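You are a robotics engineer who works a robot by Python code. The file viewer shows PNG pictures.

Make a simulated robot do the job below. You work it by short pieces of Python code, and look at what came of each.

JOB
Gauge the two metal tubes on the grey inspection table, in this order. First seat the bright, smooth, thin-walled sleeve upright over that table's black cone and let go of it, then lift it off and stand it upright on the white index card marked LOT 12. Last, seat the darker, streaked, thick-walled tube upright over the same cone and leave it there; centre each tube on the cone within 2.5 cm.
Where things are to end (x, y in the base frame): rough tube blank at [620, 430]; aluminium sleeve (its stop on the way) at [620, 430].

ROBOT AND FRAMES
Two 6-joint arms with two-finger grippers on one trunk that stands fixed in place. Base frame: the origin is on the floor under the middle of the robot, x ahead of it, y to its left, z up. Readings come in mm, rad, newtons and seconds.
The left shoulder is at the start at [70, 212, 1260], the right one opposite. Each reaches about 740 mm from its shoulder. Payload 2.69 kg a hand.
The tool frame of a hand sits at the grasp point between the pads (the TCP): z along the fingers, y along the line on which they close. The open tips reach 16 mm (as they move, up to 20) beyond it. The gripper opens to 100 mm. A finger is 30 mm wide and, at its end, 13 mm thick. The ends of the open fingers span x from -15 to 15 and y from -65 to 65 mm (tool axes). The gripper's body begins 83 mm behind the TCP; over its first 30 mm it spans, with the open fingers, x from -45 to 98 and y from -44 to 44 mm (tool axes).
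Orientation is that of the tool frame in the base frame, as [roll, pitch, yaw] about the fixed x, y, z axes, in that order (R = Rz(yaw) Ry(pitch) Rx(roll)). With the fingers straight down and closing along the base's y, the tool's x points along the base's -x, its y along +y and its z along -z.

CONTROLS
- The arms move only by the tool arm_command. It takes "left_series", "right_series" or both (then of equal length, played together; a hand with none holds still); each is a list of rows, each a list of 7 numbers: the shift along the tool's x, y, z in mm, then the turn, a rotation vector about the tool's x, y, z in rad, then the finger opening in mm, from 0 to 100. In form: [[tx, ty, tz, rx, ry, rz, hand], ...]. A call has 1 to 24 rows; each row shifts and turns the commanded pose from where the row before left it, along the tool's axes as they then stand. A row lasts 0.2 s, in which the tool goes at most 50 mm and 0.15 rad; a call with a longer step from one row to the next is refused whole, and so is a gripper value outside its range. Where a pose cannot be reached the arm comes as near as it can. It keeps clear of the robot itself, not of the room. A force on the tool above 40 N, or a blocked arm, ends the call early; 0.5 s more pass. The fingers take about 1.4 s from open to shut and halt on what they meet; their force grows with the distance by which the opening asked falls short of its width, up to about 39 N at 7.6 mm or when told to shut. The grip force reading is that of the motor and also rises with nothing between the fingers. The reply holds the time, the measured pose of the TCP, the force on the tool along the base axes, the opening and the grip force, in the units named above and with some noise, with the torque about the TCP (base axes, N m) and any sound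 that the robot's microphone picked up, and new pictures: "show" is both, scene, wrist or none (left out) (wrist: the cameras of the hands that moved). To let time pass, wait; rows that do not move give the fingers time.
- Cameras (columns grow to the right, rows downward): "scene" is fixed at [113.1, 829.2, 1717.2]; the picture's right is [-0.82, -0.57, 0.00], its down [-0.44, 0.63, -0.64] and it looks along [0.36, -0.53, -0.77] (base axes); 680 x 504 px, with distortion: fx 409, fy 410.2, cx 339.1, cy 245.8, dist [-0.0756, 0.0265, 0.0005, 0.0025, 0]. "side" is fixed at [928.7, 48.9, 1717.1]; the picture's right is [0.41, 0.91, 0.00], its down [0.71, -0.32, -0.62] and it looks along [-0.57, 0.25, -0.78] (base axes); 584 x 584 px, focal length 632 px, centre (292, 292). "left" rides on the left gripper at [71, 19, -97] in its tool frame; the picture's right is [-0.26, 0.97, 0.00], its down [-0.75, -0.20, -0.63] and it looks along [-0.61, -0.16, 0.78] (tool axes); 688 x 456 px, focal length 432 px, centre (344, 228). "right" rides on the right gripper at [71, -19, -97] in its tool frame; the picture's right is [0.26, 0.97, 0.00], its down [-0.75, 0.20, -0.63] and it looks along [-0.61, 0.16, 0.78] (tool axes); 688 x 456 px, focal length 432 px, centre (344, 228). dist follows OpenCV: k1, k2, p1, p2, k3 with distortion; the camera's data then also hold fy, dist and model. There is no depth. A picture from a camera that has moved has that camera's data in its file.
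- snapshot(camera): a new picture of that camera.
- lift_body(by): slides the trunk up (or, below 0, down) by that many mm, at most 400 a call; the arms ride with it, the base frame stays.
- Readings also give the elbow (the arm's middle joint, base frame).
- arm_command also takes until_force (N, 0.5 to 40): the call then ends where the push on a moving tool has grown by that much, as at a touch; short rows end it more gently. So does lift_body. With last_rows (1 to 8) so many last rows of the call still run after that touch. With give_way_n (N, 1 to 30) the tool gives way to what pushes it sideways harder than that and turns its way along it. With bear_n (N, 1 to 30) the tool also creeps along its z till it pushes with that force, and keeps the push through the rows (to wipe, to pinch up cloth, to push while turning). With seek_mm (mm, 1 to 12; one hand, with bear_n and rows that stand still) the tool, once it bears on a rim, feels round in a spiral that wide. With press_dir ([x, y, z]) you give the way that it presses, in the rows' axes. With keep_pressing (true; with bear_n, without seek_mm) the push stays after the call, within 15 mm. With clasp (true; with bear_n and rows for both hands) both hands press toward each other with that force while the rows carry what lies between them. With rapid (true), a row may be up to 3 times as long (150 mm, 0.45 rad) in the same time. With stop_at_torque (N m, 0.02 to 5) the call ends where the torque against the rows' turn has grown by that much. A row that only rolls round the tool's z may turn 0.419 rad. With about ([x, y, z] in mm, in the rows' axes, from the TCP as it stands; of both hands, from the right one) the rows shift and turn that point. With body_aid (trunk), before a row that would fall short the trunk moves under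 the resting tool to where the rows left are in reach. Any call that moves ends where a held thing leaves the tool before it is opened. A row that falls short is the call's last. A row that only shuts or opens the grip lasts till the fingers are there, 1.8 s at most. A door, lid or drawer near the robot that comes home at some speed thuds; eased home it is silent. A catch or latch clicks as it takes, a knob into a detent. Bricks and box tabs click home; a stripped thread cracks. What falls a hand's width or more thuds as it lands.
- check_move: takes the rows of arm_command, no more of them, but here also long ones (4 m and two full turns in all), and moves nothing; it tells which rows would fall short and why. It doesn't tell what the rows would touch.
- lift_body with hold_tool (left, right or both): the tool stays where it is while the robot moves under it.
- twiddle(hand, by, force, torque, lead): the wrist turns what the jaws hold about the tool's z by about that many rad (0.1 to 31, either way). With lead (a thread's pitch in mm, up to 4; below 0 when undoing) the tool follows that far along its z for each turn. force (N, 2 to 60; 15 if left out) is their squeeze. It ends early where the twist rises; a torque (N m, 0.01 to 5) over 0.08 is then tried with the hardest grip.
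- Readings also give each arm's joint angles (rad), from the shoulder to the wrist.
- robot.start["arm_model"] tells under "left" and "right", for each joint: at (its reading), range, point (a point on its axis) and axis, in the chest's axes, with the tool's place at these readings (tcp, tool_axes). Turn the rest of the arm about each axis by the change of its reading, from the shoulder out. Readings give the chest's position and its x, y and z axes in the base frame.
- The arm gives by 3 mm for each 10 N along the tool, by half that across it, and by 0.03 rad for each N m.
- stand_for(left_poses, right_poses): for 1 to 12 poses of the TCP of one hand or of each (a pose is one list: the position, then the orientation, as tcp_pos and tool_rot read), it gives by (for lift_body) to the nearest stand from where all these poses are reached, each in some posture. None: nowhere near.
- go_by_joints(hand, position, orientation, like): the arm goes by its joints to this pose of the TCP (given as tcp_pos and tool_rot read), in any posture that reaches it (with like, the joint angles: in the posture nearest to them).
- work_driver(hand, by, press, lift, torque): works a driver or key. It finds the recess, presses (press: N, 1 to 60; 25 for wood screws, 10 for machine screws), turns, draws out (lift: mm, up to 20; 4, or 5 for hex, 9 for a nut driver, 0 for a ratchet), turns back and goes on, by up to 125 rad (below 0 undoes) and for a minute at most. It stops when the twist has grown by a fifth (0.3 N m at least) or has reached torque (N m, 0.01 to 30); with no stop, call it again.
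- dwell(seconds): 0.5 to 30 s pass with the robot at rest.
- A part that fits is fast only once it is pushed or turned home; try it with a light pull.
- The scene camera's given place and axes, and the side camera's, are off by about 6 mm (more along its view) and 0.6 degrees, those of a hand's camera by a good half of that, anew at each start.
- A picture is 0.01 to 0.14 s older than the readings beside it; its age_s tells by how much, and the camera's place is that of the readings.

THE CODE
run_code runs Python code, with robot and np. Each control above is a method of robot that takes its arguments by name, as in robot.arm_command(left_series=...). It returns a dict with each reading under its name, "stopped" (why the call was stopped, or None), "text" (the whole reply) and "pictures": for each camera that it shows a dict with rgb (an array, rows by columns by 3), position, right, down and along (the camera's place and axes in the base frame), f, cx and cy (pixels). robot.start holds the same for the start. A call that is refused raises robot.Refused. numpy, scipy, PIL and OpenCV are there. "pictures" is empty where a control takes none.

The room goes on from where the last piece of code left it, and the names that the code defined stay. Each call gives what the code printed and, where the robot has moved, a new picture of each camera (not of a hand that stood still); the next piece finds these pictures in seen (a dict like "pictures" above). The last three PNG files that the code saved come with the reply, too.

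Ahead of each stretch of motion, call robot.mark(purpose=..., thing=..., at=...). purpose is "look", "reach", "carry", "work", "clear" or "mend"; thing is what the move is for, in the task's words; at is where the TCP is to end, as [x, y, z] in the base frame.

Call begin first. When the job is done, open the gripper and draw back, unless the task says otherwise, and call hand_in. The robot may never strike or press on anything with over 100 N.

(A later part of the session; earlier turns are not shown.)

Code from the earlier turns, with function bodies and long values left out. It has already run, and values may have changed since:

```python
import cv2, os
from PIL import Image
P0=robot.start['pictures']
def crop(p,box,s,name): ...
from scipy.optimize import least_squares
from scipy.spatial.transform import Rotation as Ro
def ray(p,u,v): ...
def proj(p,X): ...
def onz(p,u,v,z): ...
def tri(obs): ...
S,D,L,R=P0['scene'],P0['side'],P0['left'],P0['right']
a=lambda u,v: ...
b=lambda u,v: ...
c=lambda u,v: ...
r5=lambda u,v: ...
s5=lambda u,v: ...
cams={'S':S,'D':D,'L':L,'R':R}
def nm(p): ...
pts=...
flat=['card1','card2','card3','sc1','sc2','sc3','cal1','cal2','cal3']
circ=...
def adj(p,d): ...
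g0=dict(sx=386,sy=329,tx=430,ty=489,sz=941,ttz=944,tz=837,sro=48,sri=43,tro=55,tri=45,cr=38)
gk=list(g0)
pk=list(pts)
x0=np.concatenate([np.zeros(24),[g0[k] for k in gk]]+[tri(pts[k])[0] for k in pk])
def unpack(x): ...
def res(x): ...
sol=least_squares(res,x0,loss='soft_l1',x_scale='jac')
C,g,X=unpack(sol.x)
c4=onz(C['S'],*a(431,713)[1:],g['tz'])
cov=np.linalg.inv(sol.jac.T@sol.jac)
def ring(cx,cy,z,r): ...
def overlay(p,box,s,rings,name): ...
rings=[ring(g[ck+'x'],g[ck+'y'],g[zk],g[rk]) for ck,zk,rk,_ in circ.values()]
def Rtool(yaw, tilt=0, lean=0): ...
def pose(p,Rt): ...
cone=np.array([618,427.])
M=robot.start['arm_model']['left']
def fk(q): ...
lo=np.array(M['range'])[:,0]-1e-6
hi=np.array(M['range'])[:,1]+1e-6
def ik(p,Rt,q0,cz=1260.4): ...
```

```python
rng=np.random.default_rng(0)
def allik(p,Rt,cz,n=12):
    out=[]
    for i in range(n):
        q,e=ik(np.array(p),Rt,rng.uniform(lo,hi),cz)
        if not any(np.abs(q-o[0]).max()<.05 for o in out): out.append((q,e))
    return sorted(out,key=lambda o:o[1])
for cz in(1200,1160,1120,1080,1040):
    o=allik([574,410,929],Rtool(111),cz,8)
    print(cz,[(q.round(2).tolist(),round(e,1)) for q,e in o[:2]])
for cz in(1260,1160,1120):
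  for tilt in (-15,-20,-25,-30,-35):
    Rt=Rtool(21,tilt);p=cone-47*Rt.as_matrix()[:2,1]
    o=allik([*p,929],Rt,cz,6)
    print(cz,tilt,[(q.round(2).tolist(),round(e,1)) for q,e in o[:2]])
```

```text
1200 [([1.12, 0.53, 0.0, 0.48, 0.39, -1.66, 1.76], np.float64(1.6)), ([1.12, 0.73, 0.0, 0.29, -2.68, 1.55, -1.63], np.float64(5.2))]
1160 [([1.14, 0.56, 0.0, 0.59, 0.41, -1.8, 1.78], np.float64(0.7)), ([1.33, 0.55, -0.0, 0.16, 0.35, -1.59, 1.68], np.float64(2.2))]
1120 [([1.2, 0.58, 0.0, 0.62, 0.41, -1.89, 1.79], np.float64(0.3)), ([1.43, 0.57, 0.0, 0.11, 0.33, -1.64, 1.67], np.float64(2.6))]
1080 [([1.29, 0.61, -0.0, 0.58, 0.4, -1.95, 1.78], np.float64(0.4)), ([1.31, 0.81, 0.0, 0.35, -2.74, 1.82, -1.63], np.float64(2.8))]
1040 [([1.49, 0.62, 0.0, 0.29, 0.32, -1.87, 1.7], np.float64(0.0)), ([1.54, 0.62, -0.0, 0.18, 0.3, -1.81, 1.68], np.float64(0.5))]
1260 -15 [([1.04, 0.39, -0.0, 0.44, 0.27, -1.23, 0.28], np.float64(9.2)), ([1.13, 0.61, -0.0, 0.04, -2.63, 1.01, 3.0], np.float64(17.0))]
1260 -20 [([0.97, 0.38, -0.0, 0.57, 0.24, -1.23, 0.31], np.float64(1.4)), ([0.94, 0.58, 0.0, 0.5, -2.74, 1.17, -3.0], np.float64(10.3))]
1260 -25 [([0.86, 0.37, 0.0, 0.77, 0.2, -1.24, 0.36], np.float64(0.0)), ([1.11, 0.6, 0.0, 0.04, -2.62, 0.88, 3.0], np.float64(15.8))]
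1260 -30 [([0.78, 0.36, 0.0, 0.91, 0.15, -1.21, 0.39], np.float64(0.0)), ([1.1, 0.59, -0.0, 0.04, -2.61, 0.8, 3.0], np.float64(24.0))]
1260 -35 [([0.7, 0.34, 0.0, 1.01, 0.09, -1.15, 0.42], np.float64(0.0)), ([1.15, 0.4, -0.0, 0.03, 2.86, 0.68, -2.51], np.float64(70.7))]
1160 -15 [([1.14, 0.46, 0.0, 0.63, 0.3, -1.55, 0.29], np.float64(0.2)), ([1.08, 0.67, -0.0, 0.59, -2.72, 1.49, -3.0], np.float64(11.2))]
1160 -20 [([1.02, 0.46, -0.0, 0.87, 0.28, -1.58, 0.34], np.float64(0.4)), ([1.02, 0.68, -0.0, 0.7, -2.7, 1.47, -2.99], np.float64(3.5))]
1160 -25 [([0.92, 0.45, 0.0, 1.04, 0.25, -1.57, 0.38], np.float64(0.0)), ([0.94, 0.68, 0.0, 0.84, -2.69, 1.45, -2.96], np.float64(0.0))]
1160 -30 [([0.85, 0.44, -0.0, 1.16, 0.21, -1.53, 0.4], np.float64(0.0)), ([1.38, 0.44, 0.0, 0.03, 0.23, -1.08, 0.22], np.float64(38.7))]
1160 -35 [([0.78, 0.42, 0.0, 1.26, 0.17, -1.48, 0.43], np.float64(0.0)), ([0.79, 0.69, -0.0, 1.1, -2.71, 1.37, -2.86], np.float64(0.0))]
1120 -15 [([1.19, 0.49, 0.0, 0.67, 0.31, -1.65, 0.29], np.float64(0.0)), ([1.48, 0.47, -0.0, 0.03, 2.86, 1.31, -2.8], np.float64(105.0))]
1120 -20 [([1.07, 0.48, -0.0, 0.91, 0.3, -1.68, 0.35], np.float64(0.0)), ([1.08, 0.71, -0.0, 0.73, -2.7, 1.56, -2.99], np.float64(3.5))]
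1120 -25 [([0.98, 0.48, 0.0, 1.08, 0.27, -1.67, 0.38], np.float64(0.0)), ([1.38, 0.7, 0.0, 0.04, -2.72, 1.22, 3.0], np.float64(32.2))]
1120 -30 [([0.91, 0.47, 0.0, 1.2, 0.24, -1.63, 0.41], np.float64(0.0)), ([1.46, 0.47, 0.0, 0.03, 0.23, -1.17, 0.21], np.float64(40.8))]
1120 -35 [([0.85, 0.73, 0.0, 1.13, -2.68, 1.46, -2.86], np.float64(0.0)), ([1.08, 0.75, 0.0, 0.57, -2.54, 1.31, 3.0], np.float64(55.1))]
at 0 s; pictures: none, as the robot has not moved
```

```python
idx=[0,1,3,4,5,6]
def full(x): q=np.zeros(7);q[idx]=x;return q
def ik(p,Rt,q0,cz=1260.4):
    def f(x):
        P,Rm,_=fk(full(x));return np.concatenate([P+[0,.9,cz]-p,200*(Ro.from_matrix(Rm)*Rt.inv()).as_rotvec()])
    s=least_squares(f,np.clip(np.array(q0)[idx],lo[idx]+1e-3,hi[idx]-1e-3),bounds=(lo[idx],hi[idx]),max_nfev=80);return full(s.x),np.linalg.norm(s.fun)
for e in np.arange(0,1.3,.1):
    q=np.array(M['at']);q[3]=e;o=fk(q)[2];print(round(e,1),np.linalg.norm(o[5]-o[1]).round(1),end='; ')
print()
qa=[1.1,.7,0,.7,-2.7,1.6,-1.6];qb=[1.1,.5,0,.7,.4,-1.7,1.7]
for cz in(1260,1200,1160,1120,1080):
  for z in (929,1020):
    print(cz,z,[(q.round(2).tolist(),round(float(e),1)) for q,e in [ik(np.array([574,410,z]),Rtool(111),qq,cz) for qq in(qa,qb)]])
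for cz in(1260,1200,1160,1120):
  q=np.array(M['at']);print('cz',cz)
  for p,yaw in(([300,300,1060],55),([343,309,1000],111),([343,309,929],111),([450,350,1020],111),([520,380,1020],111),([574,410,1020],111),([574,410,929],111)):
    q,e=ik(np.array(p),Rtool(yaw),q,cz);print(p,q.round(2),round(e,1),(fk(q)[2][3]+[0,0,cz]).round())
```

```text
0.0 526.0; 0.1 525.4; 0.2 523.5; 0.3 520.3; 0.4 515.8; 0.5 510.1; 0.6 503.1; 0.7 494.8; 0.8 485.4; 0.9 474.7; 1.0 462.9; 1.1 450.0; 1.2 435.9; 
1260 929 [([1.1, 0.68, 0.0, 0.1, -2.68, 1.32, -1.68], 12.3), ([1.1, 0.48, 0.0, 0.3, 0.38, -1.43, 1.72], 8.7)]
1260 1020 [([1.26, 0.74, 0.0, 0.11, -2.74, 1.53, -1.68], 0.8), ([1.15, 0.55, 0.0, 0.54, 0.4, -1.75, 1.77], 0.0)]
1200 929 [([1.21, 0.72, 0.0, 0.1, -2.72, 1.46, -1.68], 3.5), ([1.2, 0.52, 0.0, 0.3, 0.37, -1.57, 1.71], 0.1)]
1200 1020 [([1.31, 0.79, 0.0, 0.25, -2.75, 1.72, -1.65], 0.0), ([1.23, 0.59, 0.0, 0.6, 0.41, -1.9, 1.78], 0.0)]
1160 929 [([1.28, 0.75, 0.0, 0.11, -2.75, 1.55, -1.68], 0.3), ([1.15, 0.56, 0.0, 0.56, 0.4, -1.78, 1.77], 0.0)]
1160 1020 [([1.45, 0.81, 0.0, 0.12, -2.82, 1.73, -1.69], 0.5), ([1.33, 0.61, 0.0, 0.54, 0.39, -1.94, 1.76], 0.0)]
1120 929 [([1.29, 0.78, 0.0, 0.25, -2.74, 1.7, -1.65], 0.0), ([1.21, 0.58, 0.0, 0.61, 0.41, -1.88, 1.78], 0.0)]
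1120 1020 [([1.52, 0.83, 0.0, 0.13, -2.85, 1.79, -1.69], 3.9), ([1.51, 0.62, 0.0, 0.29, 0.32, -1.89, 1.7], 1.2)]
1080 929 [([1.41, 0.8, 0.0, 0.16, -2.8, 1.73, -1.68], 0.0), ([1.3, 0.61, 0.0, 0.57, 0.4, -1.94, 1.77], 0.0)]
1080 1020 [([1.57, 0.85, 0.0, 0.2, -2.86, 1.88, -1.68], 9.7), ([1.59, 0.64, 0.0, 0.29, 0.3, -1.94, 1.7], 6.9)]
cz 1260
[300, 300, 1060] [-0.6   2.57  0.    2.17 -0.94  0.54 -1.82] 1.2 [ 186.  382. 1459.]
[343, 309, 1000] [-0.9   2.57  0.    2.02 -0.6   0.29 -1.29] 28.7 [ 216.  393. 1421.]
[343, 309, 929] [-1.12  2.57  0.    2.17  0.07 -0.09 -2.05] 51.0 [ 230.  403. 1389.]
[450, 350, 1020] [-0.93  2.57  0.    1.77 -0.15  0.41 -1.77] 59.3 [ 218.  395. 1417.]
[520, 380, 1020] [-0.98  2.57  0.    1.64  0.11  0.41 -2.03] 94.9 [ 222.  397. 1409.]
[574, 410, 1020] [-1.03  2.57  0.    1.54  0.27  0.43 -2.19] 126.4 [ 225.  399. 1403.]
[574, 410, 929] [-1.13  2.57  0.    1.64  0.5   0.32 -2.45] 163.7 [ 231.  404. 1388.]
cz 1200
[300, 300, 1060] [-0.31  2.44  0.    2.15 -0.93  0.87 -1.8 ] 0.0 [ 137.  403. 1405.]
[343, 309, 1000] [-0.66  2.57  0.    2.02 -0.73  0.55 -1.09] 12.7 [ 193.  384. 1392.]
[343, 309, 929] [-0.95  2.57  0.    2.03 -0.54  0.24 -1.37] 31.8 [ 220.  395. 1355.]
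[450, 350, 1020] [-0.77  2.57  0.    1.69 -0.32  0.64 -1.56] 46.6 [ 204.  388. 1379.]
[520, 380, 1020] [-0.87  2.57  0.    1.53 -0.08  0.61 -1.82] 81.5 [ 214.  392. 1365.]
[574, 410, 1020] [-0.94  2.57  0.    1.43  0.1   0.59 -2.  ] 112.1 [ 220.  395. 1355.]
[574, 410, 929] [-1.06  2.57  0.    1.59  0.36  0.37 -2.29] 136.9 [ 227.  401. 1337.]
cz 1160
[300, 300, 1060] [-0.14  2.39  0.    2.12 -0.89  1.06 -1.81] 0.0 [ 114.  411. 1365.]
[343, 309, 1000] [-0.52  2.57  0.    2.01 -0.72  0.71 -1.05] 4.6 [ 175.  379. 1368.]
[343, 309, 929] [-0.78  2.57  0.    2.02 -0.69  0.42 -1.16] 20.5 [ 205.  388. 1337.]
[450, 350, 1020] [-0.67  2.57  0.    1.64 -0.38  0.78 -1.49] 41.3 [ 193.  384. 1351.]
[520, 380, 1020] [-0.79  2.57  0.    1.47 -0.15  0.74 -1.74] 76.2 [ 206.  389. 1336.]
[574, 410, 1020] [-0.88  2.57  0.    1.36  0.02  0.7  -1.91] 106.4 [ 215.  392. 1324.]
[574, 410, 929] [-1.01  2.57  0.    1.52  0.24  0.45 -2.16] 123.7 [ 225.  398. 1305.]
cz 1120
[300, 300, 1060] [-0.01  2.38  0.    2.05 -0.83  1.22 -1.84] 0.0 [  98.  411. 1328.]
[343, 309, 1000] [-0.38  2.56  0.    1.97 -0.7   0.88 -1.05] 0.0 [ 157.  377. 1339.]
[343, 309, 929] [-0.63  2.57  0.    2.02 -0.73  0.58 -1.08] 10.7 [ 189.  383. 1316.]
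[450, 350, 1020] [-0.57  2.57  0.    1.58 -0.4   0.92 -1.46] 38.7 [ 182.  381. 1322.]
[520, 380, 1020] [-0.71  2.57  0.    1.41 -0.2   0.86 -1.68] 73.6 [ 199.  386. 1306.]
[574, 410, 1020] [-0.82  2.57  0.    1.29 -0.04  0.81 -1.84] 103.5 [ 209.  390. 1293.]
[574, 410, 929] [-0.96  2.57  0.    1.45  0.13  0.56 -2.03] 114.1 [ 221.  396. 1273.]
at 0 s; pictures: none, as the robot has not moved
```

```python
def rel(p0,R0,p1,R1,w): return [float(x) for x in R0.inv().apply(np.array(p1,float)-p0)]+[float(x) for x in (R0.inv()*R1).as_rotvec()]+[float(w)]
p0=np.array(robot.start['left_tcp_pos']);R0=Ro.from_euler('xyz',robot.start['left_tool_rot'])
d=np.array([np.cos(np.radians(21)),np.sin(np.radians(21))])
for rr in(47,55,65,75,90):
    p=cone-rr*d
    print(rr,robot.stand_for(left_poses=[pose([*p,929],Rtool(111))])['text'], '|',robot.check_move(left_series=[rel(p0,R0,[*p,1020],Rtool(111),100)])['text'])
for tilt in(-10,-15,-20,-25):
    Rt=Rtool(21,tilt);p=cone-47*Rt.as_matrix()[:2,1]
    print(tilt,[robot.stand_for(left_poses=[pose([*p,z],Rt)])['text'] for z in(929,1020)], '|',robot.check_move(left_series=[rel(p0,R0,[*p,1020],Rt,100)])['text'])
```

```text
47 by: None | left hand would fall short: row 1 (row 1: joint 2 at its end (1 is at the shoulder); short by 259.0 mm and 1.361 rad; another posture of the arm reaches the last pose; with body_aid the robot looks for a place from which the rows are in reach)
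55 by: None | left hand would fall short: row 1 (row 1: joint 2 at its end (1 is at the shoulder); short by 249.0 mm and 1.344 rad; another posture of the arm reaches the last pose; with body_aid the robot looks for a place from which the rows are in reach)
65 by: None | left hand would fall short: row 1 (row 1: joint 2 at its end (1 is at the shoulder); short by 242.0 mm and 1.344 rad; another posture of the arm reaches the last pose; with body_aid the robot looks for a place from which the rows are in reach)
75 by: None | left hand would fall short: row 1 (row 1: joint 2 at its end (1 is at the shoulder); short by 234.0 mm and 1.326 rad; another posture of the arm reaches the last pose; with body_aid the robot looks for a place from which the rows are in reach)
90 by: -100.0 | left hand would fall short: row 1 (row 1: joint 2 at its end (1 is at the shoulder); short by 218.0 mm and 1.292 rad; another posture of the arm reaches the last pose; with body_aid the robot looks for a place from which the rows are in reach)
-10 ['by: None', 'by: None'] | left hand would fall short: row 1 (row 1: joint 2 at its end (1 is at the shoulder); short by 320.0 mm and 0.297 rad; no clear posture reaches the last pose from here; it does with the tool turned by [0.087, -0.244, 0.0] rad about the base axes; with body_aid the robot looks for a place from which the rows are in reach)
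-15 ['by: None', 'by: None'] | left hand would fall short: row 1 (row 1: joint 2 at its end (1 is at the shoulder); short by 316.0 mm and 0.332 rad; another posture of the arm reaches the last pose; with body_aid the robot looks for a place from which the rows are in reach)
-20 ['by: None', 'by: None'] | left hand would fall short: row 1 (row 1: joint 2 at its end (1 is at the shoulder); short by 310.0 mm and 0.367 rad; another posture of the arm reaches the last pose; with body_aid the robot looks for a place from which the rows are in reach)
-25 ['by: -100.0', 'by: 0.0'] | left hand would fall short: row 1 (row 1: joint 2 at its end (1 is at the shoulder); short by 309.0 mm and 0.436 rad; another posture of the arm reaches the last pose; with body_aid the robot looks for a place from which the rows are in reach)
at 0 s; pictures: scene, side
```

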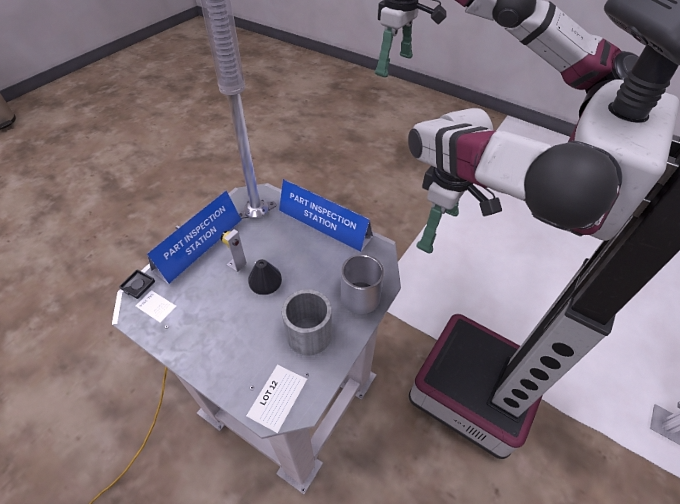

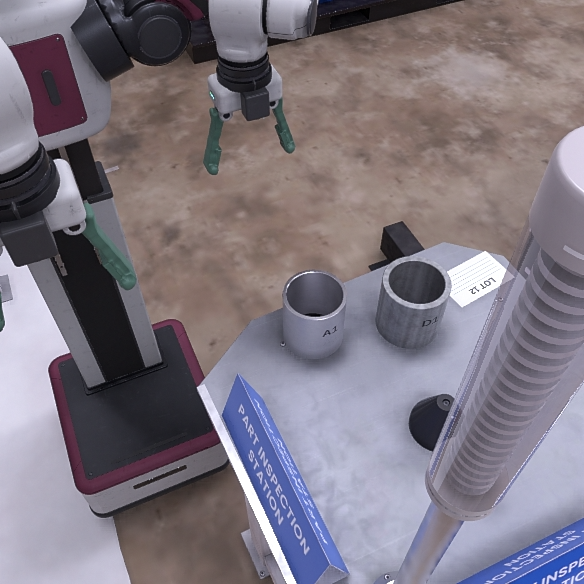

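```python
sl=np.array([387,326.5]);tb=np.array([430,484.]);card=np.array([394.5,643.])
def gp(c,z,yaw,r): 
    y=Rtool(yaw).as_matrix()[:2,1]; return np.array([*(c+r*y),z])
for yaw,tilt in((111,0),(80,-8),(68,-12)):
 for cz in(1260,1220,1180):
  print('yaw',yaw,'tilt',tilt,'cz',cz)
  for n,cc,zs in(('sl',sl,(929,1020)),('cone',cone,(929,1050)),('card',card,(929,1040)),('tb',tb,(929,1020))):
    for z in zs:
      q,e=ik(gp(cc,z,yaw,46),Rtool(yaw,tilt),[.6,.6,0,1.3,.4,-1.7,1.7],cz)
      print('  ',n,z,q.round(2),round(e,1),(fk(q)[2][3]+[0,0,cz]).round())
```

```text
yaw 111 tilt 0 cz 1260
   sl 929 [ 0.01  0.6   0.    2.27  0.82 -2.01  2.43] 34.2 [ 100.  375. 1023.]
   sl 1020 [ 0.17  1.01  0.    2.47  1.36 -2.01  2.88] 23.9 [ 137.  453. 1115.]
   cone 929 [ 1.1   0.48  0.    0.3   0.38 -1.43  1.72] 9.5 [ 351.  289. 1186.]
   cone 1050 [ 1.19  0.57  0.    0.56  0.4  -1.82  1.77] 0.0 [ 355.  305. 1220.]
   card 929 [ 0.32  1.08  0.    1.01  1.01 -1.59  1.54] 0.0 [ 166.  460. 1144.]
   card 1040 [ 0.32  1.32  0.    1.21  1.25 -1.77  1.68] 0.0 [ 148.  486. 1206.]
   tb 929 [ 0.19  0.88  0.    1.72  0.91 -1.85  2.12] 0.0 [ 146.  431. 1086.]
   tb 1020 [ 0.25  1.14  0.    1.87  1.24 -1.92  2.3 ] 0.0 [ 148.  470. 1153.]
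yaw 111 tilt 0 cz 1220
   sl 929 [ 0.06  0.81  0.    2.39  1.09 -2.01  2.66] 32.6 [ 112.  420. 1024.]
   sl 1020 [ 0.29  1.13  0.    2.5   1.54 -2.01  3.  ] 16.4 [ 157.  467. 1114.]
   cone 929 [ 1.17  0.51  0.    0.3   0.38 -1.53  1.72] 3.2 [ 357.  291. 1168.]
   cone 1050 [ 1.26  0.59  0.    0.56  0.4  -1.9   1.77] 0.0 [ 359.  305. 1203.]
   card 929 [ 0.29  1.17  0.    1.12  1.11 -1.66  1.61] 0.0 [ 155.  472. 1125.]
   card 1040 [ 0.37  1.39  0.    1.22  1.3  -1.85  1.69] 0.0 [ 150.  489. 1188.]
   tb 929 [ 0.21  0.99  0.    1.81  1.05 -1.89  2.21] 0.0 [ 146.  449. 1073.]
   tb 1020 [ 0.3   1.25  0.    1.89  1.37 -1.93  2.36] 0.0 [ 150.  481. 1146.]
yaw 111 tilt 0 cz 1180
   sl 929 [ 0.14  0.97  0.    2.46  1.3  -2.01  2.84] 26.0 [ 131.  448. 1024.]
   sl 1020 [ 0.42  1.23  0.    2.45  1.71 -2.01  3.  ] 16.3 [ 172.  475. 1110.]
   cone 929 [ 1.17  0.54  0.    0.44  0.39 -1.69  1.75] 0.0 [ 355.  298. 1132.]
   cone 1050 [ 1.39  0.61  0.    0.44  0.36 -1.91  1.74] 0.0 [ 363.  299. 1200.]
   card 929 [ 0.3   1.26  0.    1.19  1.19 -1.72  1.65] 0.0 [ 150.  481. 1108.]
   card 1040 [ 0.47  1.43  0.    1.19  1.3  -1.94  1.68] 0.0 [ 158.  489. 1166.]
   tb 929 [ 0.24  1.11  0.    1.86  1.2  -1.91  2.29] 0.0 [ 147.  466. 1064.]
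   tb 1020 [ 0.37  1.35  0.    1.89  1.49 -1.97  2.39] 0.0 [ 154.  486. 1136.]
yaw 80 tilt -8 cz 1260
   sl 929 [-0.03  0.54  0.    2.27  0.58 -2.01  1.75] 38.9 [  90.  361. 1013.]
   sl 1020 [ 0.11  1.07  0.    2.5   1.26 -2.01  2.29] 30.8 [ 123.  462. 1126.]
   cone 929 [ 1.1   0.47  0.    0.27  0.25 -1.36  1.2 ] 5.1 [ 351.  288. 1184.]
   cone 1050 [ 1.12  0.57  0.    0.69  0.29 -1.83  1.23] 0.0 [ 348.  310. 1200.]
   card 929 [ 0.26  1.08  0.    1.06  0.92 -1.5   1.03] 0.0 [ 154.  462. 1140.]
   card 1040 [ 0.25  1.34  0.    1.26  1.16 -1.67  1.15] 0.0 [ 137.  489. 1206.]
   tb 929 [ 0.16  0.86  0.    1.74  0.74 -1.83  1.54] 0.0 [ 140.  427. 1080.]
   tb 1020 [ 0.22  1.13  0.    1.9   1.07 -1.93  1.72] 0.0 [ 142.  469. 1147.]
yaw 80 tilt -8 cz 1220
   sl 929 [ 0.01  0.84  0.    2.41  0.97 -2.01  2.05] 39.6 [  99.  426. 1028.]
   sl 1020 [ 0.24  1.2   0.    2.51  1.46 -2.01  2.41] 23.2 [ 143.  476. 1127.]
   cone 929 [ 1.09  0.5   0.    0.44  0.26 -1.54  1.21] 0.0 [ 349.  297. 1145.]
   cone 1050 [ 1.19  0.59  0.    0.7   0.29 -1.91  1.22] 0.0 [ 353.  311. 1182.]
   card 929 [ 0.24  1.18  0.    1.17  1.01 -1.57  1.09] 0.0 [ 144.  474. 1122.]
   card 1040 [ 0.29  1.41  0.    1.27  1.22 -1.74  1.16] 0.0 [ 138.  492. 1189.]
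   tb 929 [ 0.18  0.97  0.    1.82  0.88 -1.89  1.62] 0.0 [ 141.  447. 1066.]
   tb 1020 [ 0.26  1.25  0.    1.92  1.22 -1.94  1.78] 0.0 [ 144.  481. 1142.]
yaw 80 tilt -8 cz 1180
   sl 929 [ 0.09  1.02  0.    2.49  1.2  -2.01  2.25] 33.0 [ 117.  457. 1034.]
   sl 1020 [ 0.37  1.31  0.    2.51  1.64 -2.01  2.49] 17.1 [ 158.  484. 1127.]
   cone 929 [ 1.07  0.54  0.    0.62  0.28 -1.71  1.23] 0.0 [ 345.  306. 1105.]
   cone 1050 [ 1.29  0.61  0.    0.64  0.27 -1.95  1.2 ] 0.0 [ 358.  308. 1171.]
   card 929 [ 0.23  1.27  0.    1.23  1.1  -1.63  1.13] 0.0 [ 138.  484. 1107.]
   card 1040 [ 0.38  1.46  0.    1.25  1.24 -1.83  1.14] 0.0 [ 145.  492. 1168.]
   tb 929 [ 0.21  1.09  0.    1.88  1.03 -1.92  1.7 ] 0.0 [ 142.  465. 1058.]
   tb 1020 [ 0.33  1.35  0.    1.93  1.35 -1.97  1.81] 0.0 [ 147.  488. 1134.]
yaw 68 tilt -12 cz 1260
   sl 929 [ 0.01  0.21  0.    2.19 -0.01 -2.01  1.19] 31.3 [101. 272. 979.]
   sl 1020 [ 0.09  1.06  0.    2.51  1.16 -2.01  2.04] 32.0 [ 117.  461. 1122.]
   cone 929 [ 1.07  0.47  0.    0.31  0.21 -1.32  1.  ] 0.0 [ 348.  290. 1176.]
   cone 1050 [ 1.05  0.57  0.    0.81  0.26 -1.82  1.04] 0.0 [ 341.  316. 1183.]
   card 929 [ 0.21  1.1   0.    1.11  0.91 -1.41  0.86] 0.0 [ 142.  465. 1139.]
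   card 1040 [ 0.17  1.37  0.    1.31  1.17 -1.57  0.98] 0.0 [ 124.  492. 1211.]
   tb 929 [ 0.13  0.86  0.    1.76  0.68 -1.77  1.33] 0.0 [ 132.  428. 1077.]
   tb 1020 [ 0.17  1.14  0.    1.93  1.   -1.87  1.51] 0.0 [ 133.  471. 1148.]
yaw 68 tilt -12 cz 1220
   sl 929 [-0.01  0.79  0.    2.41  0.83 -2.01  1.77] 39.7 [  94.  417. 1018.]
   sl 1020 [ 0.21  1.2   0.    2.51  1.37 -2.01  2.15] 25.2 [ 139.  477. 1126.]
   cone 929 [ 0.98  0.51  0.    0.64  0.23 -1.57  1.04] 0.0 [ 335.  305. 1119.]
   cone 1050 [ 1.12  0.6   0.    0.82  0.26 -1.9   1.03] 0.0 [ 347.  317. 1165.]
   card 929 [ 0.18  1.2   0.    1.22  1.   -1.48  0.92] 0.0 [ 132.  477. 1123.]
   card 1040 [ 0.21  1.46  0.    1.32  1.24 -1.62  0.98] 0.0 [ 124.  495. 1196.]
   tb 929 [ 0.14  0.97  0.    1.85  0.81 -1.83  1.41] 0.0 [ 132.  448. 1065.]
   tb 1020 [ 0.21  1.27  0.    1.96  1.16 -1.88  1.57] 0.0 [ 135.  484. 1145.]
yaw 68 tilt -12 cz 1180
   sl 929 [ 0.06  1.01  0.    2.5   1.09 -2.01  1.99] 34.1 [ 111.  455. 1029.]
   sl 1020 [ 0.35  1.32  0.    2.51  1.57 -2.01  2.24] 19.1 [ 153.  485. 1127.]
   cone 929 [ 1.    0.54  0.    0.76  0.25 -1.71  1.04] 0.0 [ 336.  312. 1087.]
   cone 1050 [ 1.21  0.62  0.    0.78  0.25 -1.95  1.  ] 0.0 [ 353.  315. 1152.]
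   card 929 [ 0.17  1.3   0.    1.28  1.1  -1.53  0.96] 0.0 [ 126.  487. 1110.]
   card 1040 [ 0.28  1.52  0.    1.31  1.28 -1.7   0.96] 0.0 [ 129.  496. 1176.]
   tb 929 [ 0.17  1.1   0.    1.91  0.96 -1.86  1.49] 0.0 [ 133.  466. 1058.]
   tb 1020 [ 0.27  1.39  0.    1.96  1.29 -1.89  1.61] 0.0 [ 137.  491. 1140.]
at 0 s; pictures: none, as the robot has not moved
```

```python
for br,q0 in(('b',[.3,1,0,2,1.1,-1.9,.5]),('a',[.3,1.3,0,2,-1.8,1.9,-2.5])):
 for yaw in(40,20,0,-20,-40,-69):
  for z in (929,1020):
      q,e=ik(gp(sl,z,yaw,46),Rtool(yaw),q0,1175)
      print(br,yaw,z,q.round(2),round(e,1),(fk(q)[2][3]+[0,0,1175]).round())
q1,e=ik(gp(sl,1100,0,46),Rtool(0),[.3,1,0,2,1.1,-1.9,.5],1260)
for t in np.linspace(0,1,9):
    q=np.array(M['at'])*(1-t)+q1*t;P,Rm,o=fk(q);print((P+[0,0,1260]).round(),Rm[:,2].round(2),(o[5]+[0,0,1260]).round())
print('pole',onz(C['S'],256,212,839))
```

```text
b 40 929 [ 0.17  1.03  0.    2.3   1.27 -2.01  1.45] 9.5 [ 137.  456. 1035.]
b 40 1020 [ 0.4   1.3   0.    2.31  1.67 -2.01  1.63] 1.0 [ 163.  482. 1122.]
b 20 929 [ 0.2   1.01  0.    2.23  1.25 -2.01  1.05] 11.6 [ 144.  453. 1033.]
b 20 1020 [ 0.41  1.29  0.    2.25  1.63 -2.01  1.22] 5.6 [ 165.  481. 1119.]
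b 0 929 [ 0.24  0.99  0.    2.17  1.22 -2.01  0.65] 16.1 [ 153.  448. 1029.]
b 0 1020 [ 0.42  1.26  0.    2.2   1.59 -2.01  0.83] 12.6 [ 171.  477. 1113.]
b -20 929 [ 0.27  0.95  0.    2.12  1.19 -2.01  0.26] 22.2 [ 163.  441. 1024.]
b -20 1020 [ 0.44  1.22  0.    2.17  1.55 -2.01  0.45] 20.6 [ 177.  473. 1106.]
b -40 929 [ 0.3   0.91  0.    2.09  1.16 -2.01 -0.11] 28.9 [ 172.  433. 1018.]
b -40 1020 [ 0.46  1.18  0.    2.15  1.52 -2.01  0.09] 28.7 [ 185.  468. 1098.]
b -69 929 [ 0.33  0.85  0.    2.07  1.13 -2.01 -0.61] 38.6 [ 182.  422. 1008.]
b -69 1020 [ 0.49  1.13  0.    2.16  1.5  -2.01 -0.39] 39.1 [ 195.  460. 1088.]
a 40 929 [ 0.28  1.09  0.    1.83 -1.96  1.94 -2.11] 0.0 [ 156.  463. 1058.]
a 40 1020 [ 0.43  1.29  0.    1.84 -1.7   2.01 -2.02] 6.4 [ 169.  480. 1122.]
a 20 929 [ 0.31  1.08  0.    1.76 -1.99  1.95 -2.52] 0.0 [ 165.  459. 1057.]
a 20 1020 [ 0.45  1.27  0.    1.77 -1.74  2.01 -2.43] 9.1 [ 174.  478. 1119.]
a 0 929 [ 0.37  1.04  0.    1.69 -2.04  1.97 -2.92] 0.0 [ 178.  452. 1053.]
a 0 1020 [ 0.48  1.24  0.    1.72 -1.78  2.01 -2.82] 13.6 [ 182.  474. 1115.]
a -20 929 [ 0.36  1.03  0.    1.82 -2.05  1.97 -3.  ] 43.5 [ 177.  452. 1051.]
a -20 1020 [ 0.5   1.21  0.    1.79 -1.81  2.01 -3.  ] 34.2 [ 188.  470. 1110.]
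a -40 929 [ 0.34  1.06  0.    2.   -2.03  1.94 -3.  ] 97.7 [ 171.  456. 1055.]
a -40 1020 [ 0.52  1.19  0.    1.96 -1.8   2.01 -3.  ] 84.0 [ 192.  468. 1107.]
a -69 929 [ 0.34  1.11  0.    2.26 -1.96  1.93 -3.  ] 171.9 [ 168.  463. 1068.]
a -69 1020 [ 0.55  1.18  0.    2.21 -1.75  2.01 -3.  ] 153.9 [ 199.  465. 1109.]
[ 255.  282. 1146.] [ 0.  0. -1.] [ 255.  282. 1351.]
[ 312.  186. 1201.] [ 0.24 -0.52 -0.82] [ 263.  292. 1369.]
[ 379.  157. 1298.] [ 0.52 -0.74 -0.42] [ 272.  309. 1384.]
[ 444.  205. 1378.] [ 0.78 -0.62 -0.06] [ 284.  332. 1391.]
[ 494.  295. 1396.] [ 0.95 -0.3   0.03] [ 298.  356. 1389.]
[ 517.  378. 1341.] [ 0.98  0.   -0.17] [ 315.  377. 1377.]
[ 504.  414. 1244.] [ 0.83  0.12 -0.55] [ 334.  390. 1357.]
[ 454.  403. 1153.] [ 0.49  0.05 -0.87] [ 354.  392. 1331.]
[ 381.  375. 1100.] [ 0.04 -0.03 -1.  ] [ 373.  382. 1305.]
pole [804.54333443 252.13711041 839.        ]
at 0 s; pictures: none, as the robot has not moved
```

```python
lo_,hi_=lo.copy(),hi.copy();lo[5]=-2.6;hi[5]=2.6
hs=(-450,-410,-370,-330,-290,-250,-200,-160)
print(hs)
for br,q0 in(('b',[.2,.7,0,2,.9,-1.9,1.5]),('a',[.3,1.,0,1.7,-2,1.9,-1.8])):
 for yaw in(20,45,60,75,90,111,130):
   o=[ik(gp(sl,1260+h,yaw,46),Rtool(yaw),q0,1260) for h in hs]
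   print(br,yaw,[round(float(q[5]),2) if e<.5 else None for q,e in o],o[3][0].round(2))
for br,q0 in(('b',qb),('a',qa)):
 for yaw,tilt in((111,0),(80,-8),(68,-12),(60,-16),(55,-20)):
   o=[ik(gp(cone,1260+h,yaw,46),Rtool(yaw,tilt),q0,1260) for h in hs]
   print('cone',br,yaw,tilt,[round(float(q[3]),2) if e<.5 else None for q,e in o])
   o=[ik(gp(sl,1260+h,yaw,46),Rtool(yaw,tilt),[.2,.7,0,2,.9,-1.9,1.5] if br=='b' else [.3,1.,0,1.7,-2,1.9,-1.8],1260) for h in hs]
   print('   sl',[round(float(q[5]),2) if e<.5 else None for q,e in o])
lo,hi=lo_,hi_
crop(L,(40,170,230,456),4,'a.png');crop(R,(470,170,640,456),4,'b.png');crop(D,(180,50,320,190),6,'c.png')
```

```text
(-450, -410, -370, -330, -290, -250, -200, -160)
b 20 [-1.75, -1.89, -2.01, -2.11, -2.16, -2.16, -2.12, -2.09] [ 0.17  0.61  0.    2.05  0.72 -2.11  0.71]
b 45 [-1.78, -1.92, -2.04, -2.14, -2.18, -2.15, -2.06, -2.01] [ 0.12  0.59  0.    2.14  0.72 -2.14  1.18]
b 60 [-1.8, -1.94, -2.07, -2.17, -2.21, -2.17, -2.07, -2.0] [ 0.11  0.55  0.    2.18  0.69 -2.17  1.45]
b 75 [-1.81, -1.96, -2.1, -2.22, -2.27, -2.22, -2.1, -2.02] [ 0.1   0.49  0.    2.21  0.63 -2.22  1.7 ]
b 90 [-1.83, -1.99, -2.13, -2.26, -2.33, -2.29, -2.16, -2.07] [ 0.11  0.43  0.    2.22  0.56 -2.26  1.94]
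b 111 [-1.84, -2.01, -2.16, -2.31, -2.42, -2.41, None, None] [ 0.15  0.32  0.    2.22  0.45 -2.31  2.25]
b 130 [-1.85, -2.01, -2.18, -2.33, -2.47, None, None, None] [ 0.18  0.25  0.    2.18  0.35 -2.33  2.52]
a 20 [1.55, 1.65, 1.74, 1.82, 1.88, 1.95, 2.02, 2.1] [ 0.2   0.91  0.    1.67 -2.21  1.82 -2.65]
a 45 [1.57, 1.67, 1.75, 1.82, 1.88, 1.94, 2.01, 2.07] [ 0.15  0.92  0.    1.76 -2.19  1.82 -2.16]
a 60 [1.59, 1.69, 1.77, 1.84, 1.9, 1.95, 2.02, 2.08] [ 0.13  0.9   0.    1.81 -2.2   1.84 -1.86]
a 75 [1.61, 1.71, 1.8, 1.87, 1.93, 1.98, 2.04, 2.11] [ 0.13  0.88  0.    1.86 -2.21  1.87 -1.57]
a 90 [1.63, 1.74, 1.83, 1.9, 1.97, 2.02, 2.09, 2.15] [ 0.13  0.84  0.    1.89 -2.24  1.9  -1.28]
a 111 [1.66, 1.78, 1.88, 1.96, 2.03, 2.09, 2.17, 2.23] [ 0.16  0.78  0.    1.91 -2.29  1.96 -0.9 ]
a 130 [1.69, 1.81, 1.91, 2.01, 2.08, 2.15, 2.24, 2.3] [ 0.19  0.72  0.    1.91 -2.34  2.01 -0.57]
cone b 111 0 [None, None, None, None, None, 0.45, 0.57, 0.55]
   sl [-1.84, -2.01, -2.16, -2.31, -2.42, -2.41, None, None]
cone b 80 -8 [None, None, None, None, 0.45, 0.63, 0.7, 0.69]
   sl [-1.79, -1.95, -2.12, -2.29, -2.45, -2.56, -2.43, -2.31]
cone b 68 -12 [None, None, None, 0.34, 0.64, 0.76, 0.82, 0.81]
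   sl [-1.71, -1.88, -2.05, -2.23, -2.4, -2.55, None, None]
cone b 60 -16 [None, None, None, 0.62, 0.79, 0.88, 0.94, 0.94]
   sl [-1.63, -1.8, -1.97, -2.15, -2.33, -2.5, None, None]
cone b 55 -20 [None, None, 0.51, 0.76, 0.9, 0.99, 1.04, 1.05]
   sl [-1.54, -1.71, -1.89, -2.07, -2.25, -2.44, None, None]
cone a 111 0 [None, None, None, None, None, None, 0.13, 0.12]
   sl [1.66, 1.78, 1.88, 1.96, 2.03, 2.09, 2.17, 2.23]
cone a 80 -8 [None, None, None, None, None, 0.39, 0.48, 0.47]
   sl [1.67, 1.79, 1.9, 1.99, 2.07, 2.13, 2.21, 2.28]
cone a 68 -12 [None, None, None, None, 0.44, 0.56, 0.62, 0.62]
   sl [1.63, 1.76, 1.87, 1.96, 2.04, 2.11, 2.18, 2.25]
cone a 60 -16 [None, None, None, 0.43, 0.61, 0.7, 0.75, 0.76]
   sl [1.58, 1.71, 1.83, 1.92, 2.01, 2.07, 2.15, 2.21]
cone a 55 -20 [None, None, 0.33, 0.61, 0.75, 0.83, 0.87, 0.88]
   sl [None, 1.67, 1.79, 1.89, 1.98, 2.05, 2.12, 2.18]
at 0 s; pictures: a.png, b.png, c.png
```

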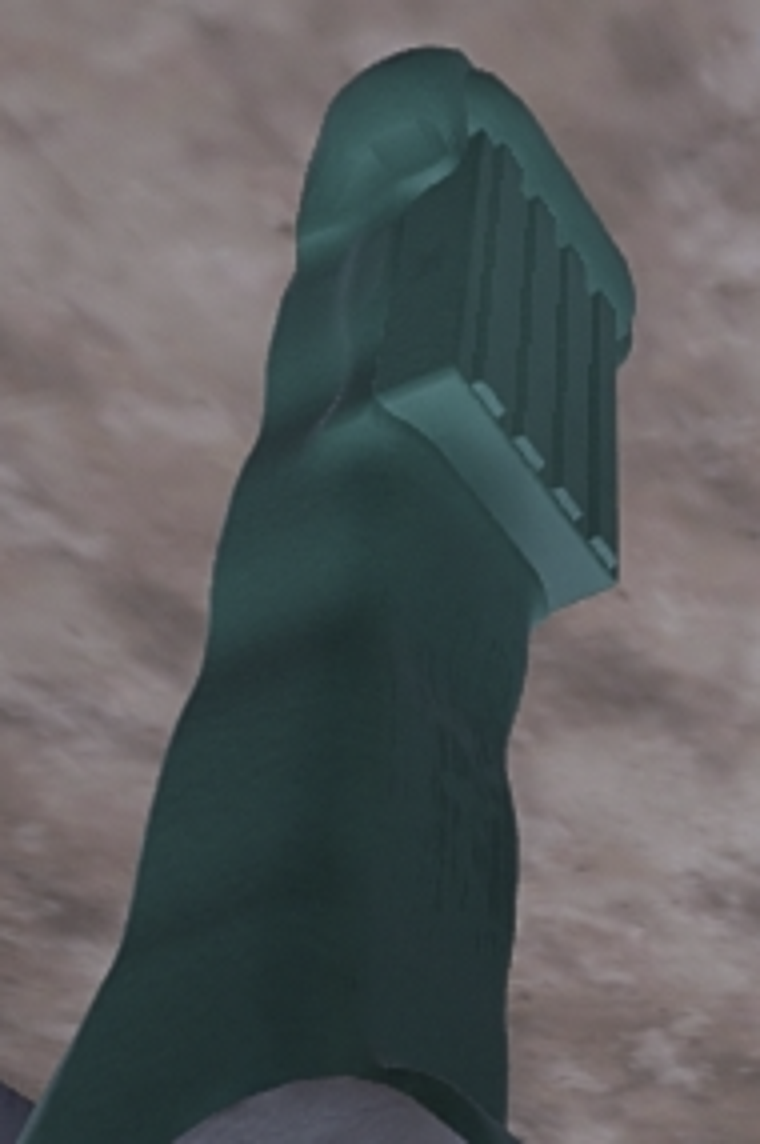

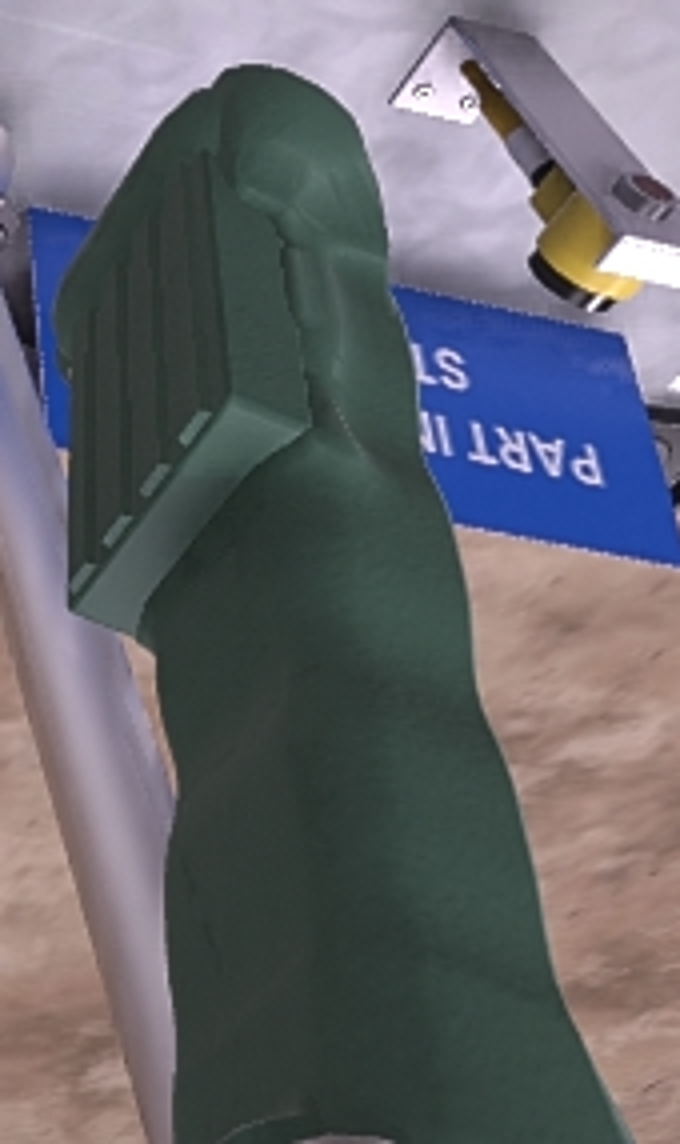

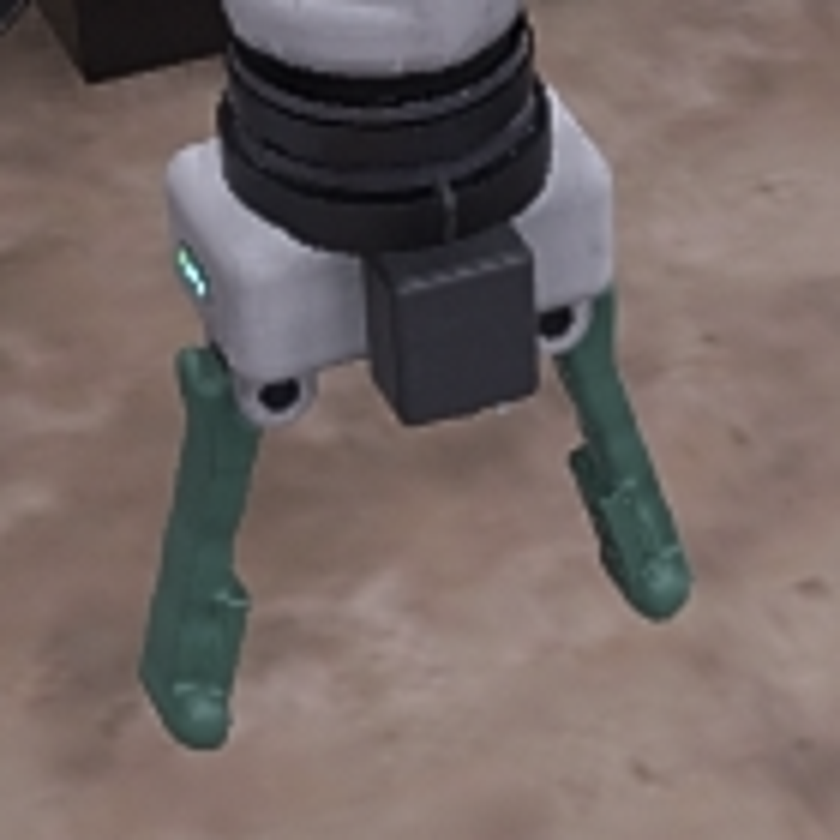

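```python
def totool(p,pos,Rt):
    q=dict(p);q['position']=Rt.inv().apply(p['position']-pos)
    for k in('right','down','along'):q[k]=Rt.inv().apply(p[k])
    return q
Lt=totool(L,p0,R0);Lm=dict(Lt)
for k in('position','right','down','along'):Lm[k]=Lt[k]*[1,-1,1]
for n,m,pl in(('pad top near',(155,261.5),(516.2,182.8)),('pad top far',(194.2,314.5),(517.2,254.5)),('pad low near',(160,202),(515.2,117.8)),('pad top back',(133.5,268),(543,181))):
    print(n,tri([(Lm,*m),(Lt,*pl)]))
for x in(10,15,20,25):
    o,r=ray(Lt,563,440);print(x,o+r*(x-o[0])/r[0])
crop(L,(470,70,688,456),3,'a.png');crop(S,(365,0,455,85),10,'b.png')
```

```text
pad top near (array([ 14.9,  40.1, -25.7]), [np.float64(0.2), np.float64(0.2)])
pad top far (array([ -3.9,  39.7, -26.4]), [np.float64(0.0), np.float64(0.0)])
pad low near (array([15.9, 47.2, -1.3]), [np.float64(0.0), np.float64(0.0)])
pad top back (array([ 15.4,  44.6, -27.3]), [np.float64(0.0), np.float64(0.0)])
10 [ 10.          31.39924049 -72.69556421]
15 [ 15.          30.37297298 -74.81112742]
20 [ 20.          29.34670547 -76.92669063]
25 [ 25.          28.32043796 -79.04225384]
at 0 s; pictures: a.png, b.png
```

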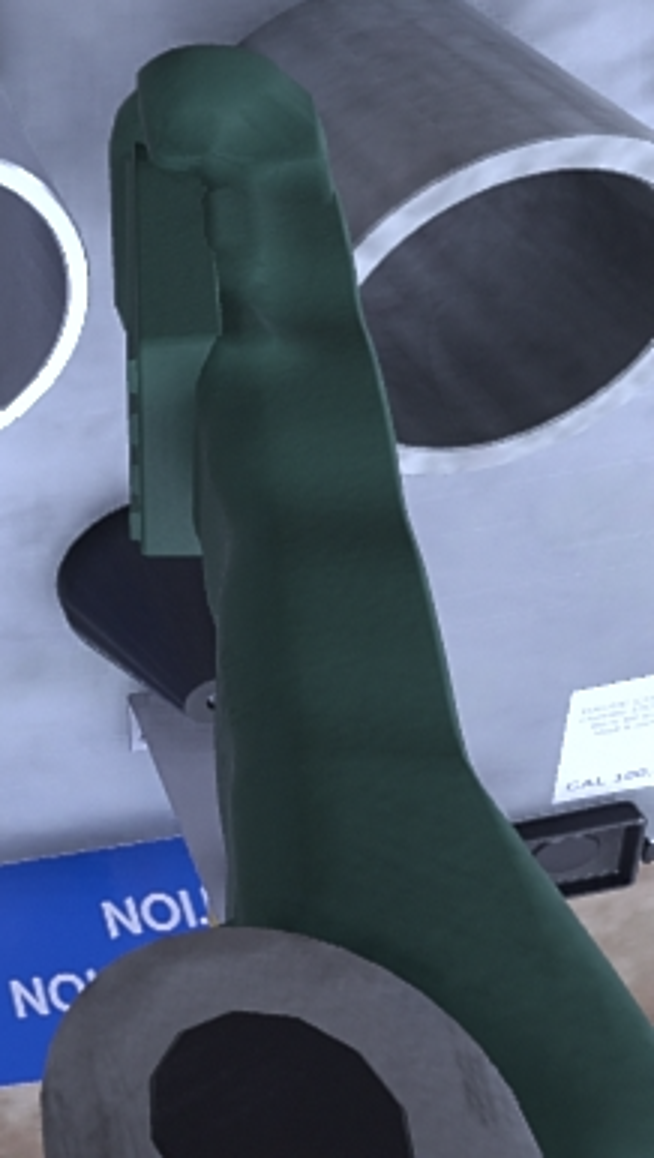

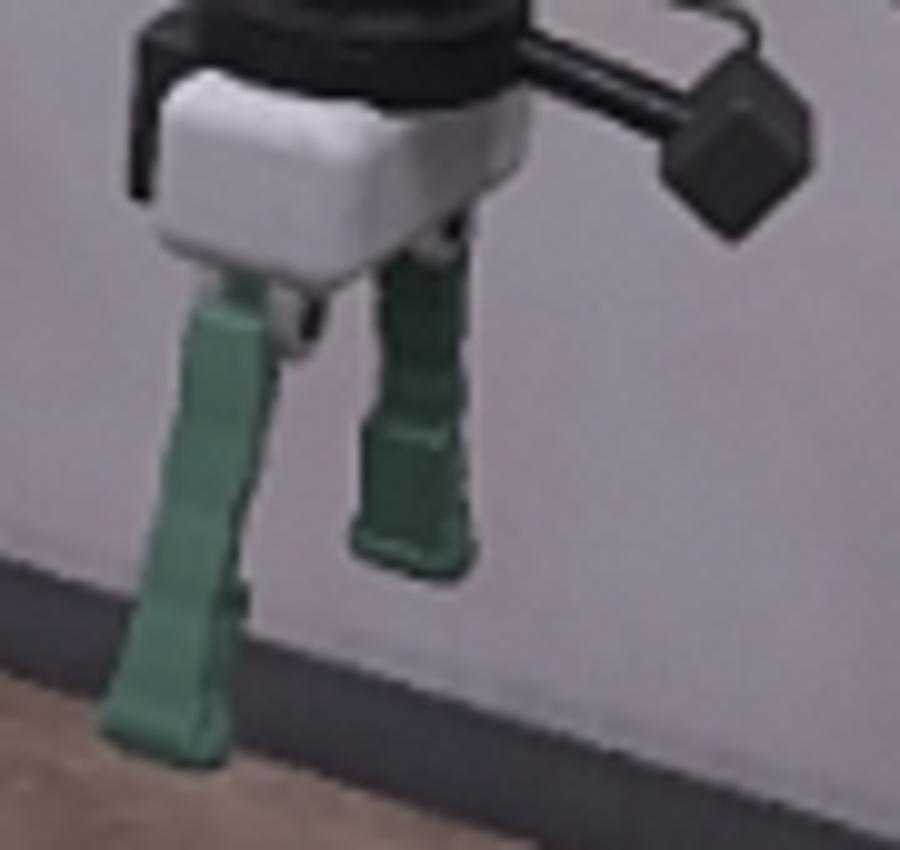

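```python
lo_,hi_=lo.copy(),hi.copy();lo[5]=-2.6;hi[5]=2.6
qA=[.3,1.,0,1.7,-2,1.9,-1.8]
zs=(927,970,1010,1050,1090)
for yaw in(20,30,45,60,75,90,111):
   o=[ik(gp(sl,z,yaw,48),Rtool(yaw,0,15),qA,1260) for z in zs]
   print('sl',yaw,[round(float(q[5]),2) if e<.5 else None for q,e in o],o[0][0].round(2),o[2][0].round(2),(fk(o[0][0])[2][3]+[0,0,1260]).round())
for n,cc in(('cone',cone),('card',card),('tb',tb)):
  for yaw in(75,90,100,111,125):
   o=[ik(gp(cc,z,yaw,48),Rtool(yaw,0,15),qA,1260) for z in zs]
   print(n,yaw,[(round(float(q[3]),2),round(float(q[5]),2)) if e<.5 else None for q,e in o],o[0][0].round(2))
lo,hi=lo_,hi_
q1,e=ik(gp(sl,1040,45,48),Rtool(45,0,15),qA,1260);print(q1,e)
for t in np.linspace(0,1,9):
    q=np.array(M['at'])*(1-t)+q1*t;P,Rm,o=fk(q);print((P+[0,0,1260]).round(),Rm[:,2].round(2),(o[5]+[0,0,1260]).round())
```

```text
sl 20 [1.55, 1.59, 1.62, 1.66, 1.7] [ 0.09  1.01  0.    1.55 -1.89  1.55 -2.78] [ 0.15  1.2   0.    1.66 -1.69  1.62 -2.64] [ 118.  454. 1109.]
sl 30 [1.48, 1.51, 1.53, 1.55, 1.57] [ 0.03  1.03  0.    1.63 -1.89  1.48 -2.56] [ 0.08  1.26  0.    1.74 -1.67  1.53 -2.43] [ 104.  459. 1113.]
sl 45 [1.41, 1.42, 1.42, 1.4, 1.37] [-0.04  1.06  0.    1.75 -1.92  1.41 -2.22] [ 0.01  1.32  0.    1.86 -1.68  1.42 -2.08] [  87.  463. 1118.]
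sl 60 [1.39, 1.39, 1.37, 1.33, 1.22] [-0.08  1.06  0.    1.87 -2.01  1.39 -1.86] [-0.03  1.35  0.    1.98 -1.75  1.37 -1.71] [  78.  463. 1118.]
sl 75 [1.44, 1.45, 1.44, 1.4, 1.33] [-0.09  1.02  0.    1.98 -2.12  1.44 -1.51] [ 0.    1.32  0.    2.08 -1.85  1.44 -1.33] [  77.  458. 1109.]
sl 90 [1.56, 1.6, 1.61, 1.61, 1.6] [-0.06  0.95  0.    2.07 -2.25  1.56 -1.19] [ 0.07  1.22  0.    2.17 -1.97  1.61 -0.99] [  83.  446. 1092.]
sl 111 [1.78, 1.87, 1.92, 1.97, 2.02] [ 0.01  0.79  0.    2.14 -2.45  1.78 -0.83] [ 0.2   1.01  0.    2.24 -2.15  1.92 -0.6 ] [ 101.  417. 1059.]
cone 75 [(0.39, 1.27), (0.57, 1.42), (0.65, 1.53), (0.7, 1.62), (0.7, 1.7)] [ 0.86  0.77  0.    0.39 -2.37  1.27 -2.37]
cone 90 [(0.64, 1.33), (0.76, 1.46), (0.83, 1.56), (0.87, 1.66), (0.87, 1.74)] [ 0.77  0.75  0.    0.64 -2.45  1.33 -1.95]
cone 100 [(0.73, 1.36), (0.84, 1.49), (0.9, 1.59), (0.93, 1.69), (0.94, 1.77)] [ 0.75  0.73  0.    0.73 -2.51  1.36 -1.71]
cone 111 [(0.78, 1.39), (0.88, 1.52), (0.94, 1.63), (0.98, 1.72), (0.98, 1.8)] [ 0.75  0.69  0.    0.78 -2.59  1.39 -1.47]
cone 125 [(0.77, 1.42), (0.88, 1.56), (0.94, 1.66), (0.98, 1.76), (0.98, 1.84)] [ 0.79  0.65  0.    0.77 -2.7   1.42 -1.19]
card 75 [None, (0.37, 1.37), (0.47, 1.44), (0.51, 1.52), (0.51, 1.6)] [ 0.36  1.2   0.    0.24 -1.74  1.28 -3.  ]
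card 90 [(0.58, 1.21), (0.69, 1.27), (0.75, 1.32), (0.78, 1.38), (0.77, 1.44)] [ 0.15  1.23  0.    0.58 -1.66  1.21 -2.52]
card 100 [(0.74, 1.16), (0.83, 1.21), (0.88, 1.25), (0.91, 1.3), (0.9, 1.35)] [ 0.06  1.24  0.    0.74 -1.68  1.16 -2.22]
card 111 [(0.86, 1.13), (0.95, 1.18), (0.99, 1.21), (1.01, 1.25), (1.01, 1.28)] [ 0.02  1.25  0.    0.86 -1.74  1.13 -1.91]
card 125 [(0.97, 1.15), (1.05, 1.19), (1.09, 1.23), (1.11, 1.26), (1.1, 1.28)] [ 0.02  1.25  0.    0.97 -1.86  1.15 -1.53]
tb 75 [(1.29, 1.24), (1.35, 1.28), (1.39, 1.3), (1.41, 1.31), (1.41, 1.32)] [ 0.01  1.18  0.    1.29 -1.81  1.24 -2.13]
tb 90 [(1.42, 1.23), (1.48, 1.26), (1.52, 1.27), (1.53, 1.27), (1.53, 1.24)] [-0.02  1.18  0.    1.42 -1.91  1.23 -1.73]
tb 100 [(1.49, 1.26), (1.55, 1.29), (1.58, 1.3), (1.6, 1.3), (1.59, 1.29)] [-0.02  1.17  0.    1.49 -1.99  1.26 -1.48]
tb 111 [(1.55, 1.33), (1.61, 1.36), (1.64, 1.38), (1.65, 1.39), (1.64, 1.41)] [ 0.01  1.14  0.    1.55 -2.09  1.33 -1.21]
tb 125 [(1.59, 1.44), (1.65, 1.49), (1.68, 1.53), (1.69, 1.56), (1.69, 1.61)] [ 0.07  1.09  0.    1.59 -2.21  1.44 -0.92]
[ 0.0251796   1.42476437  0.          1.87568206 -1.58218316  1.40476145
 -2.0525774 ] 1.5112121817975602e-13
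[ 255.  282. 1146.] [ 0.  0. -1.] [ 255.  282. 1351.]
[ 273.  293. 1141.] [ 0.04 -0.03 -1.  ] [ 263.  299. 1346.]
[ 289.  304. 1134.] [ 0.08 -0.06 -0.99] [ 272.  316. 1338.]
[ 304.  315. 1124.] [ 0.12 -0.08 -0.99] [ 279.  332. 1327.]
[ 317.  326. 1113.] [ 0.15 -0.11 -0.98] [ 287.  348. 1314.]
[ 329.  337. 1098.] [ 0.17 -0.13 -0.98] [ 295.  363. 1299.]
[ 339.  346. 1081.] [ 0.18 -0.15 -0.97] [ 302.  376. 1281.]
[ 347.  354. 1062.] [ 0.19 -0.16 -0.97] [ 309.  388. 1261.]
[ 353.  360. 1040.] [ 0.18 -0.18 -0.97] [ 315.  397. 1238.]
at 0 s; pictures: none, as the robot has not moved
```

```python
YAW=100;LEAN=15
RG=Rtool(YAW,0,LEAN)
pre=gp(sl,1055,YAW,48.3)
q1,e=ik(pre,RG,qA,1260);print(q1.round(2),e)
path=np.array([fk(np.array(M['at'])*(1-t)+q1*t)[0]+[0,0,1260] for t in np.linspace(0,1,9)]);print(path.round())
assert e<.5 and path[:,2].min()>1040
robot.mark(purpose='reach',thing='bright thin-walled sleeve',at=gp(sl,927,YAW,48.3).tolist())
r=robot.go_by_joints(hand='left',position=pre.tolist(),orientation=RG.as_euler('xyz').tolist(),like=q1.tolist())
print(r['text'])
```

```text
[ 0.24  1.25  0.    2.23 -1.89  1.78 -0.71] 4.972742599637372e-12
[[ 255.  282. 1146.]
 [ 261.  294. 1138.]
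 [ 268.  305. 1128.]
 [ 277.  313. 1116.]
 [ 288.  320. 1104.]
 [ 300.  323. 1092.]
 [ 313.  324. 1079.]
 [ 326.  322. 1067.]
 [ 339.  317. 1055.]]
time: 2.4
left_tcp_pos: [339.3, 318.8, 1054.6]
left_tool_rot: [-2.881, -0.002, -1.399]
left_ft_force: [0.7, 0.3, -1.0]
left_ft_torque: [0.0, -0.04, -0.01]
left_gripper_width: 100.0
left_finger_force: 0.0
left_joint angles: [0.236, 1.253, 0.0, 2.224, -1.885, 1.768, -0.716]
left_elbow: [141.6, 481.8, 1185.3]
right_tcp_pos: [527.3, 4.5, 1284.1]
right_tool_rot: [-3.139, -0.002, 3.141]
right_ft_force: [0.3, 0.3, 0.4]
right_ft_torque: [0.01, -0.01, 0.01]
right_gripper_width: 100.1
right_finger_force: 0.1
right_joint angles: [2.009, 0.133, 0.0, 0.091, -2.735, 2.012, -2.798]
right_elbow: [330.2, -114.3, 1409.1]
trunk travel left (down, up): [-818.0, 122.0]
chest position: [-0.7, 0.4, 1261.5]
chest axes: [[1.0, -0.0001, 0.0], [0.0001, 1.0, -0.0003], [0.0, 0.0003, 1.0]]
at 2 s; pictures: scene, left, side
```

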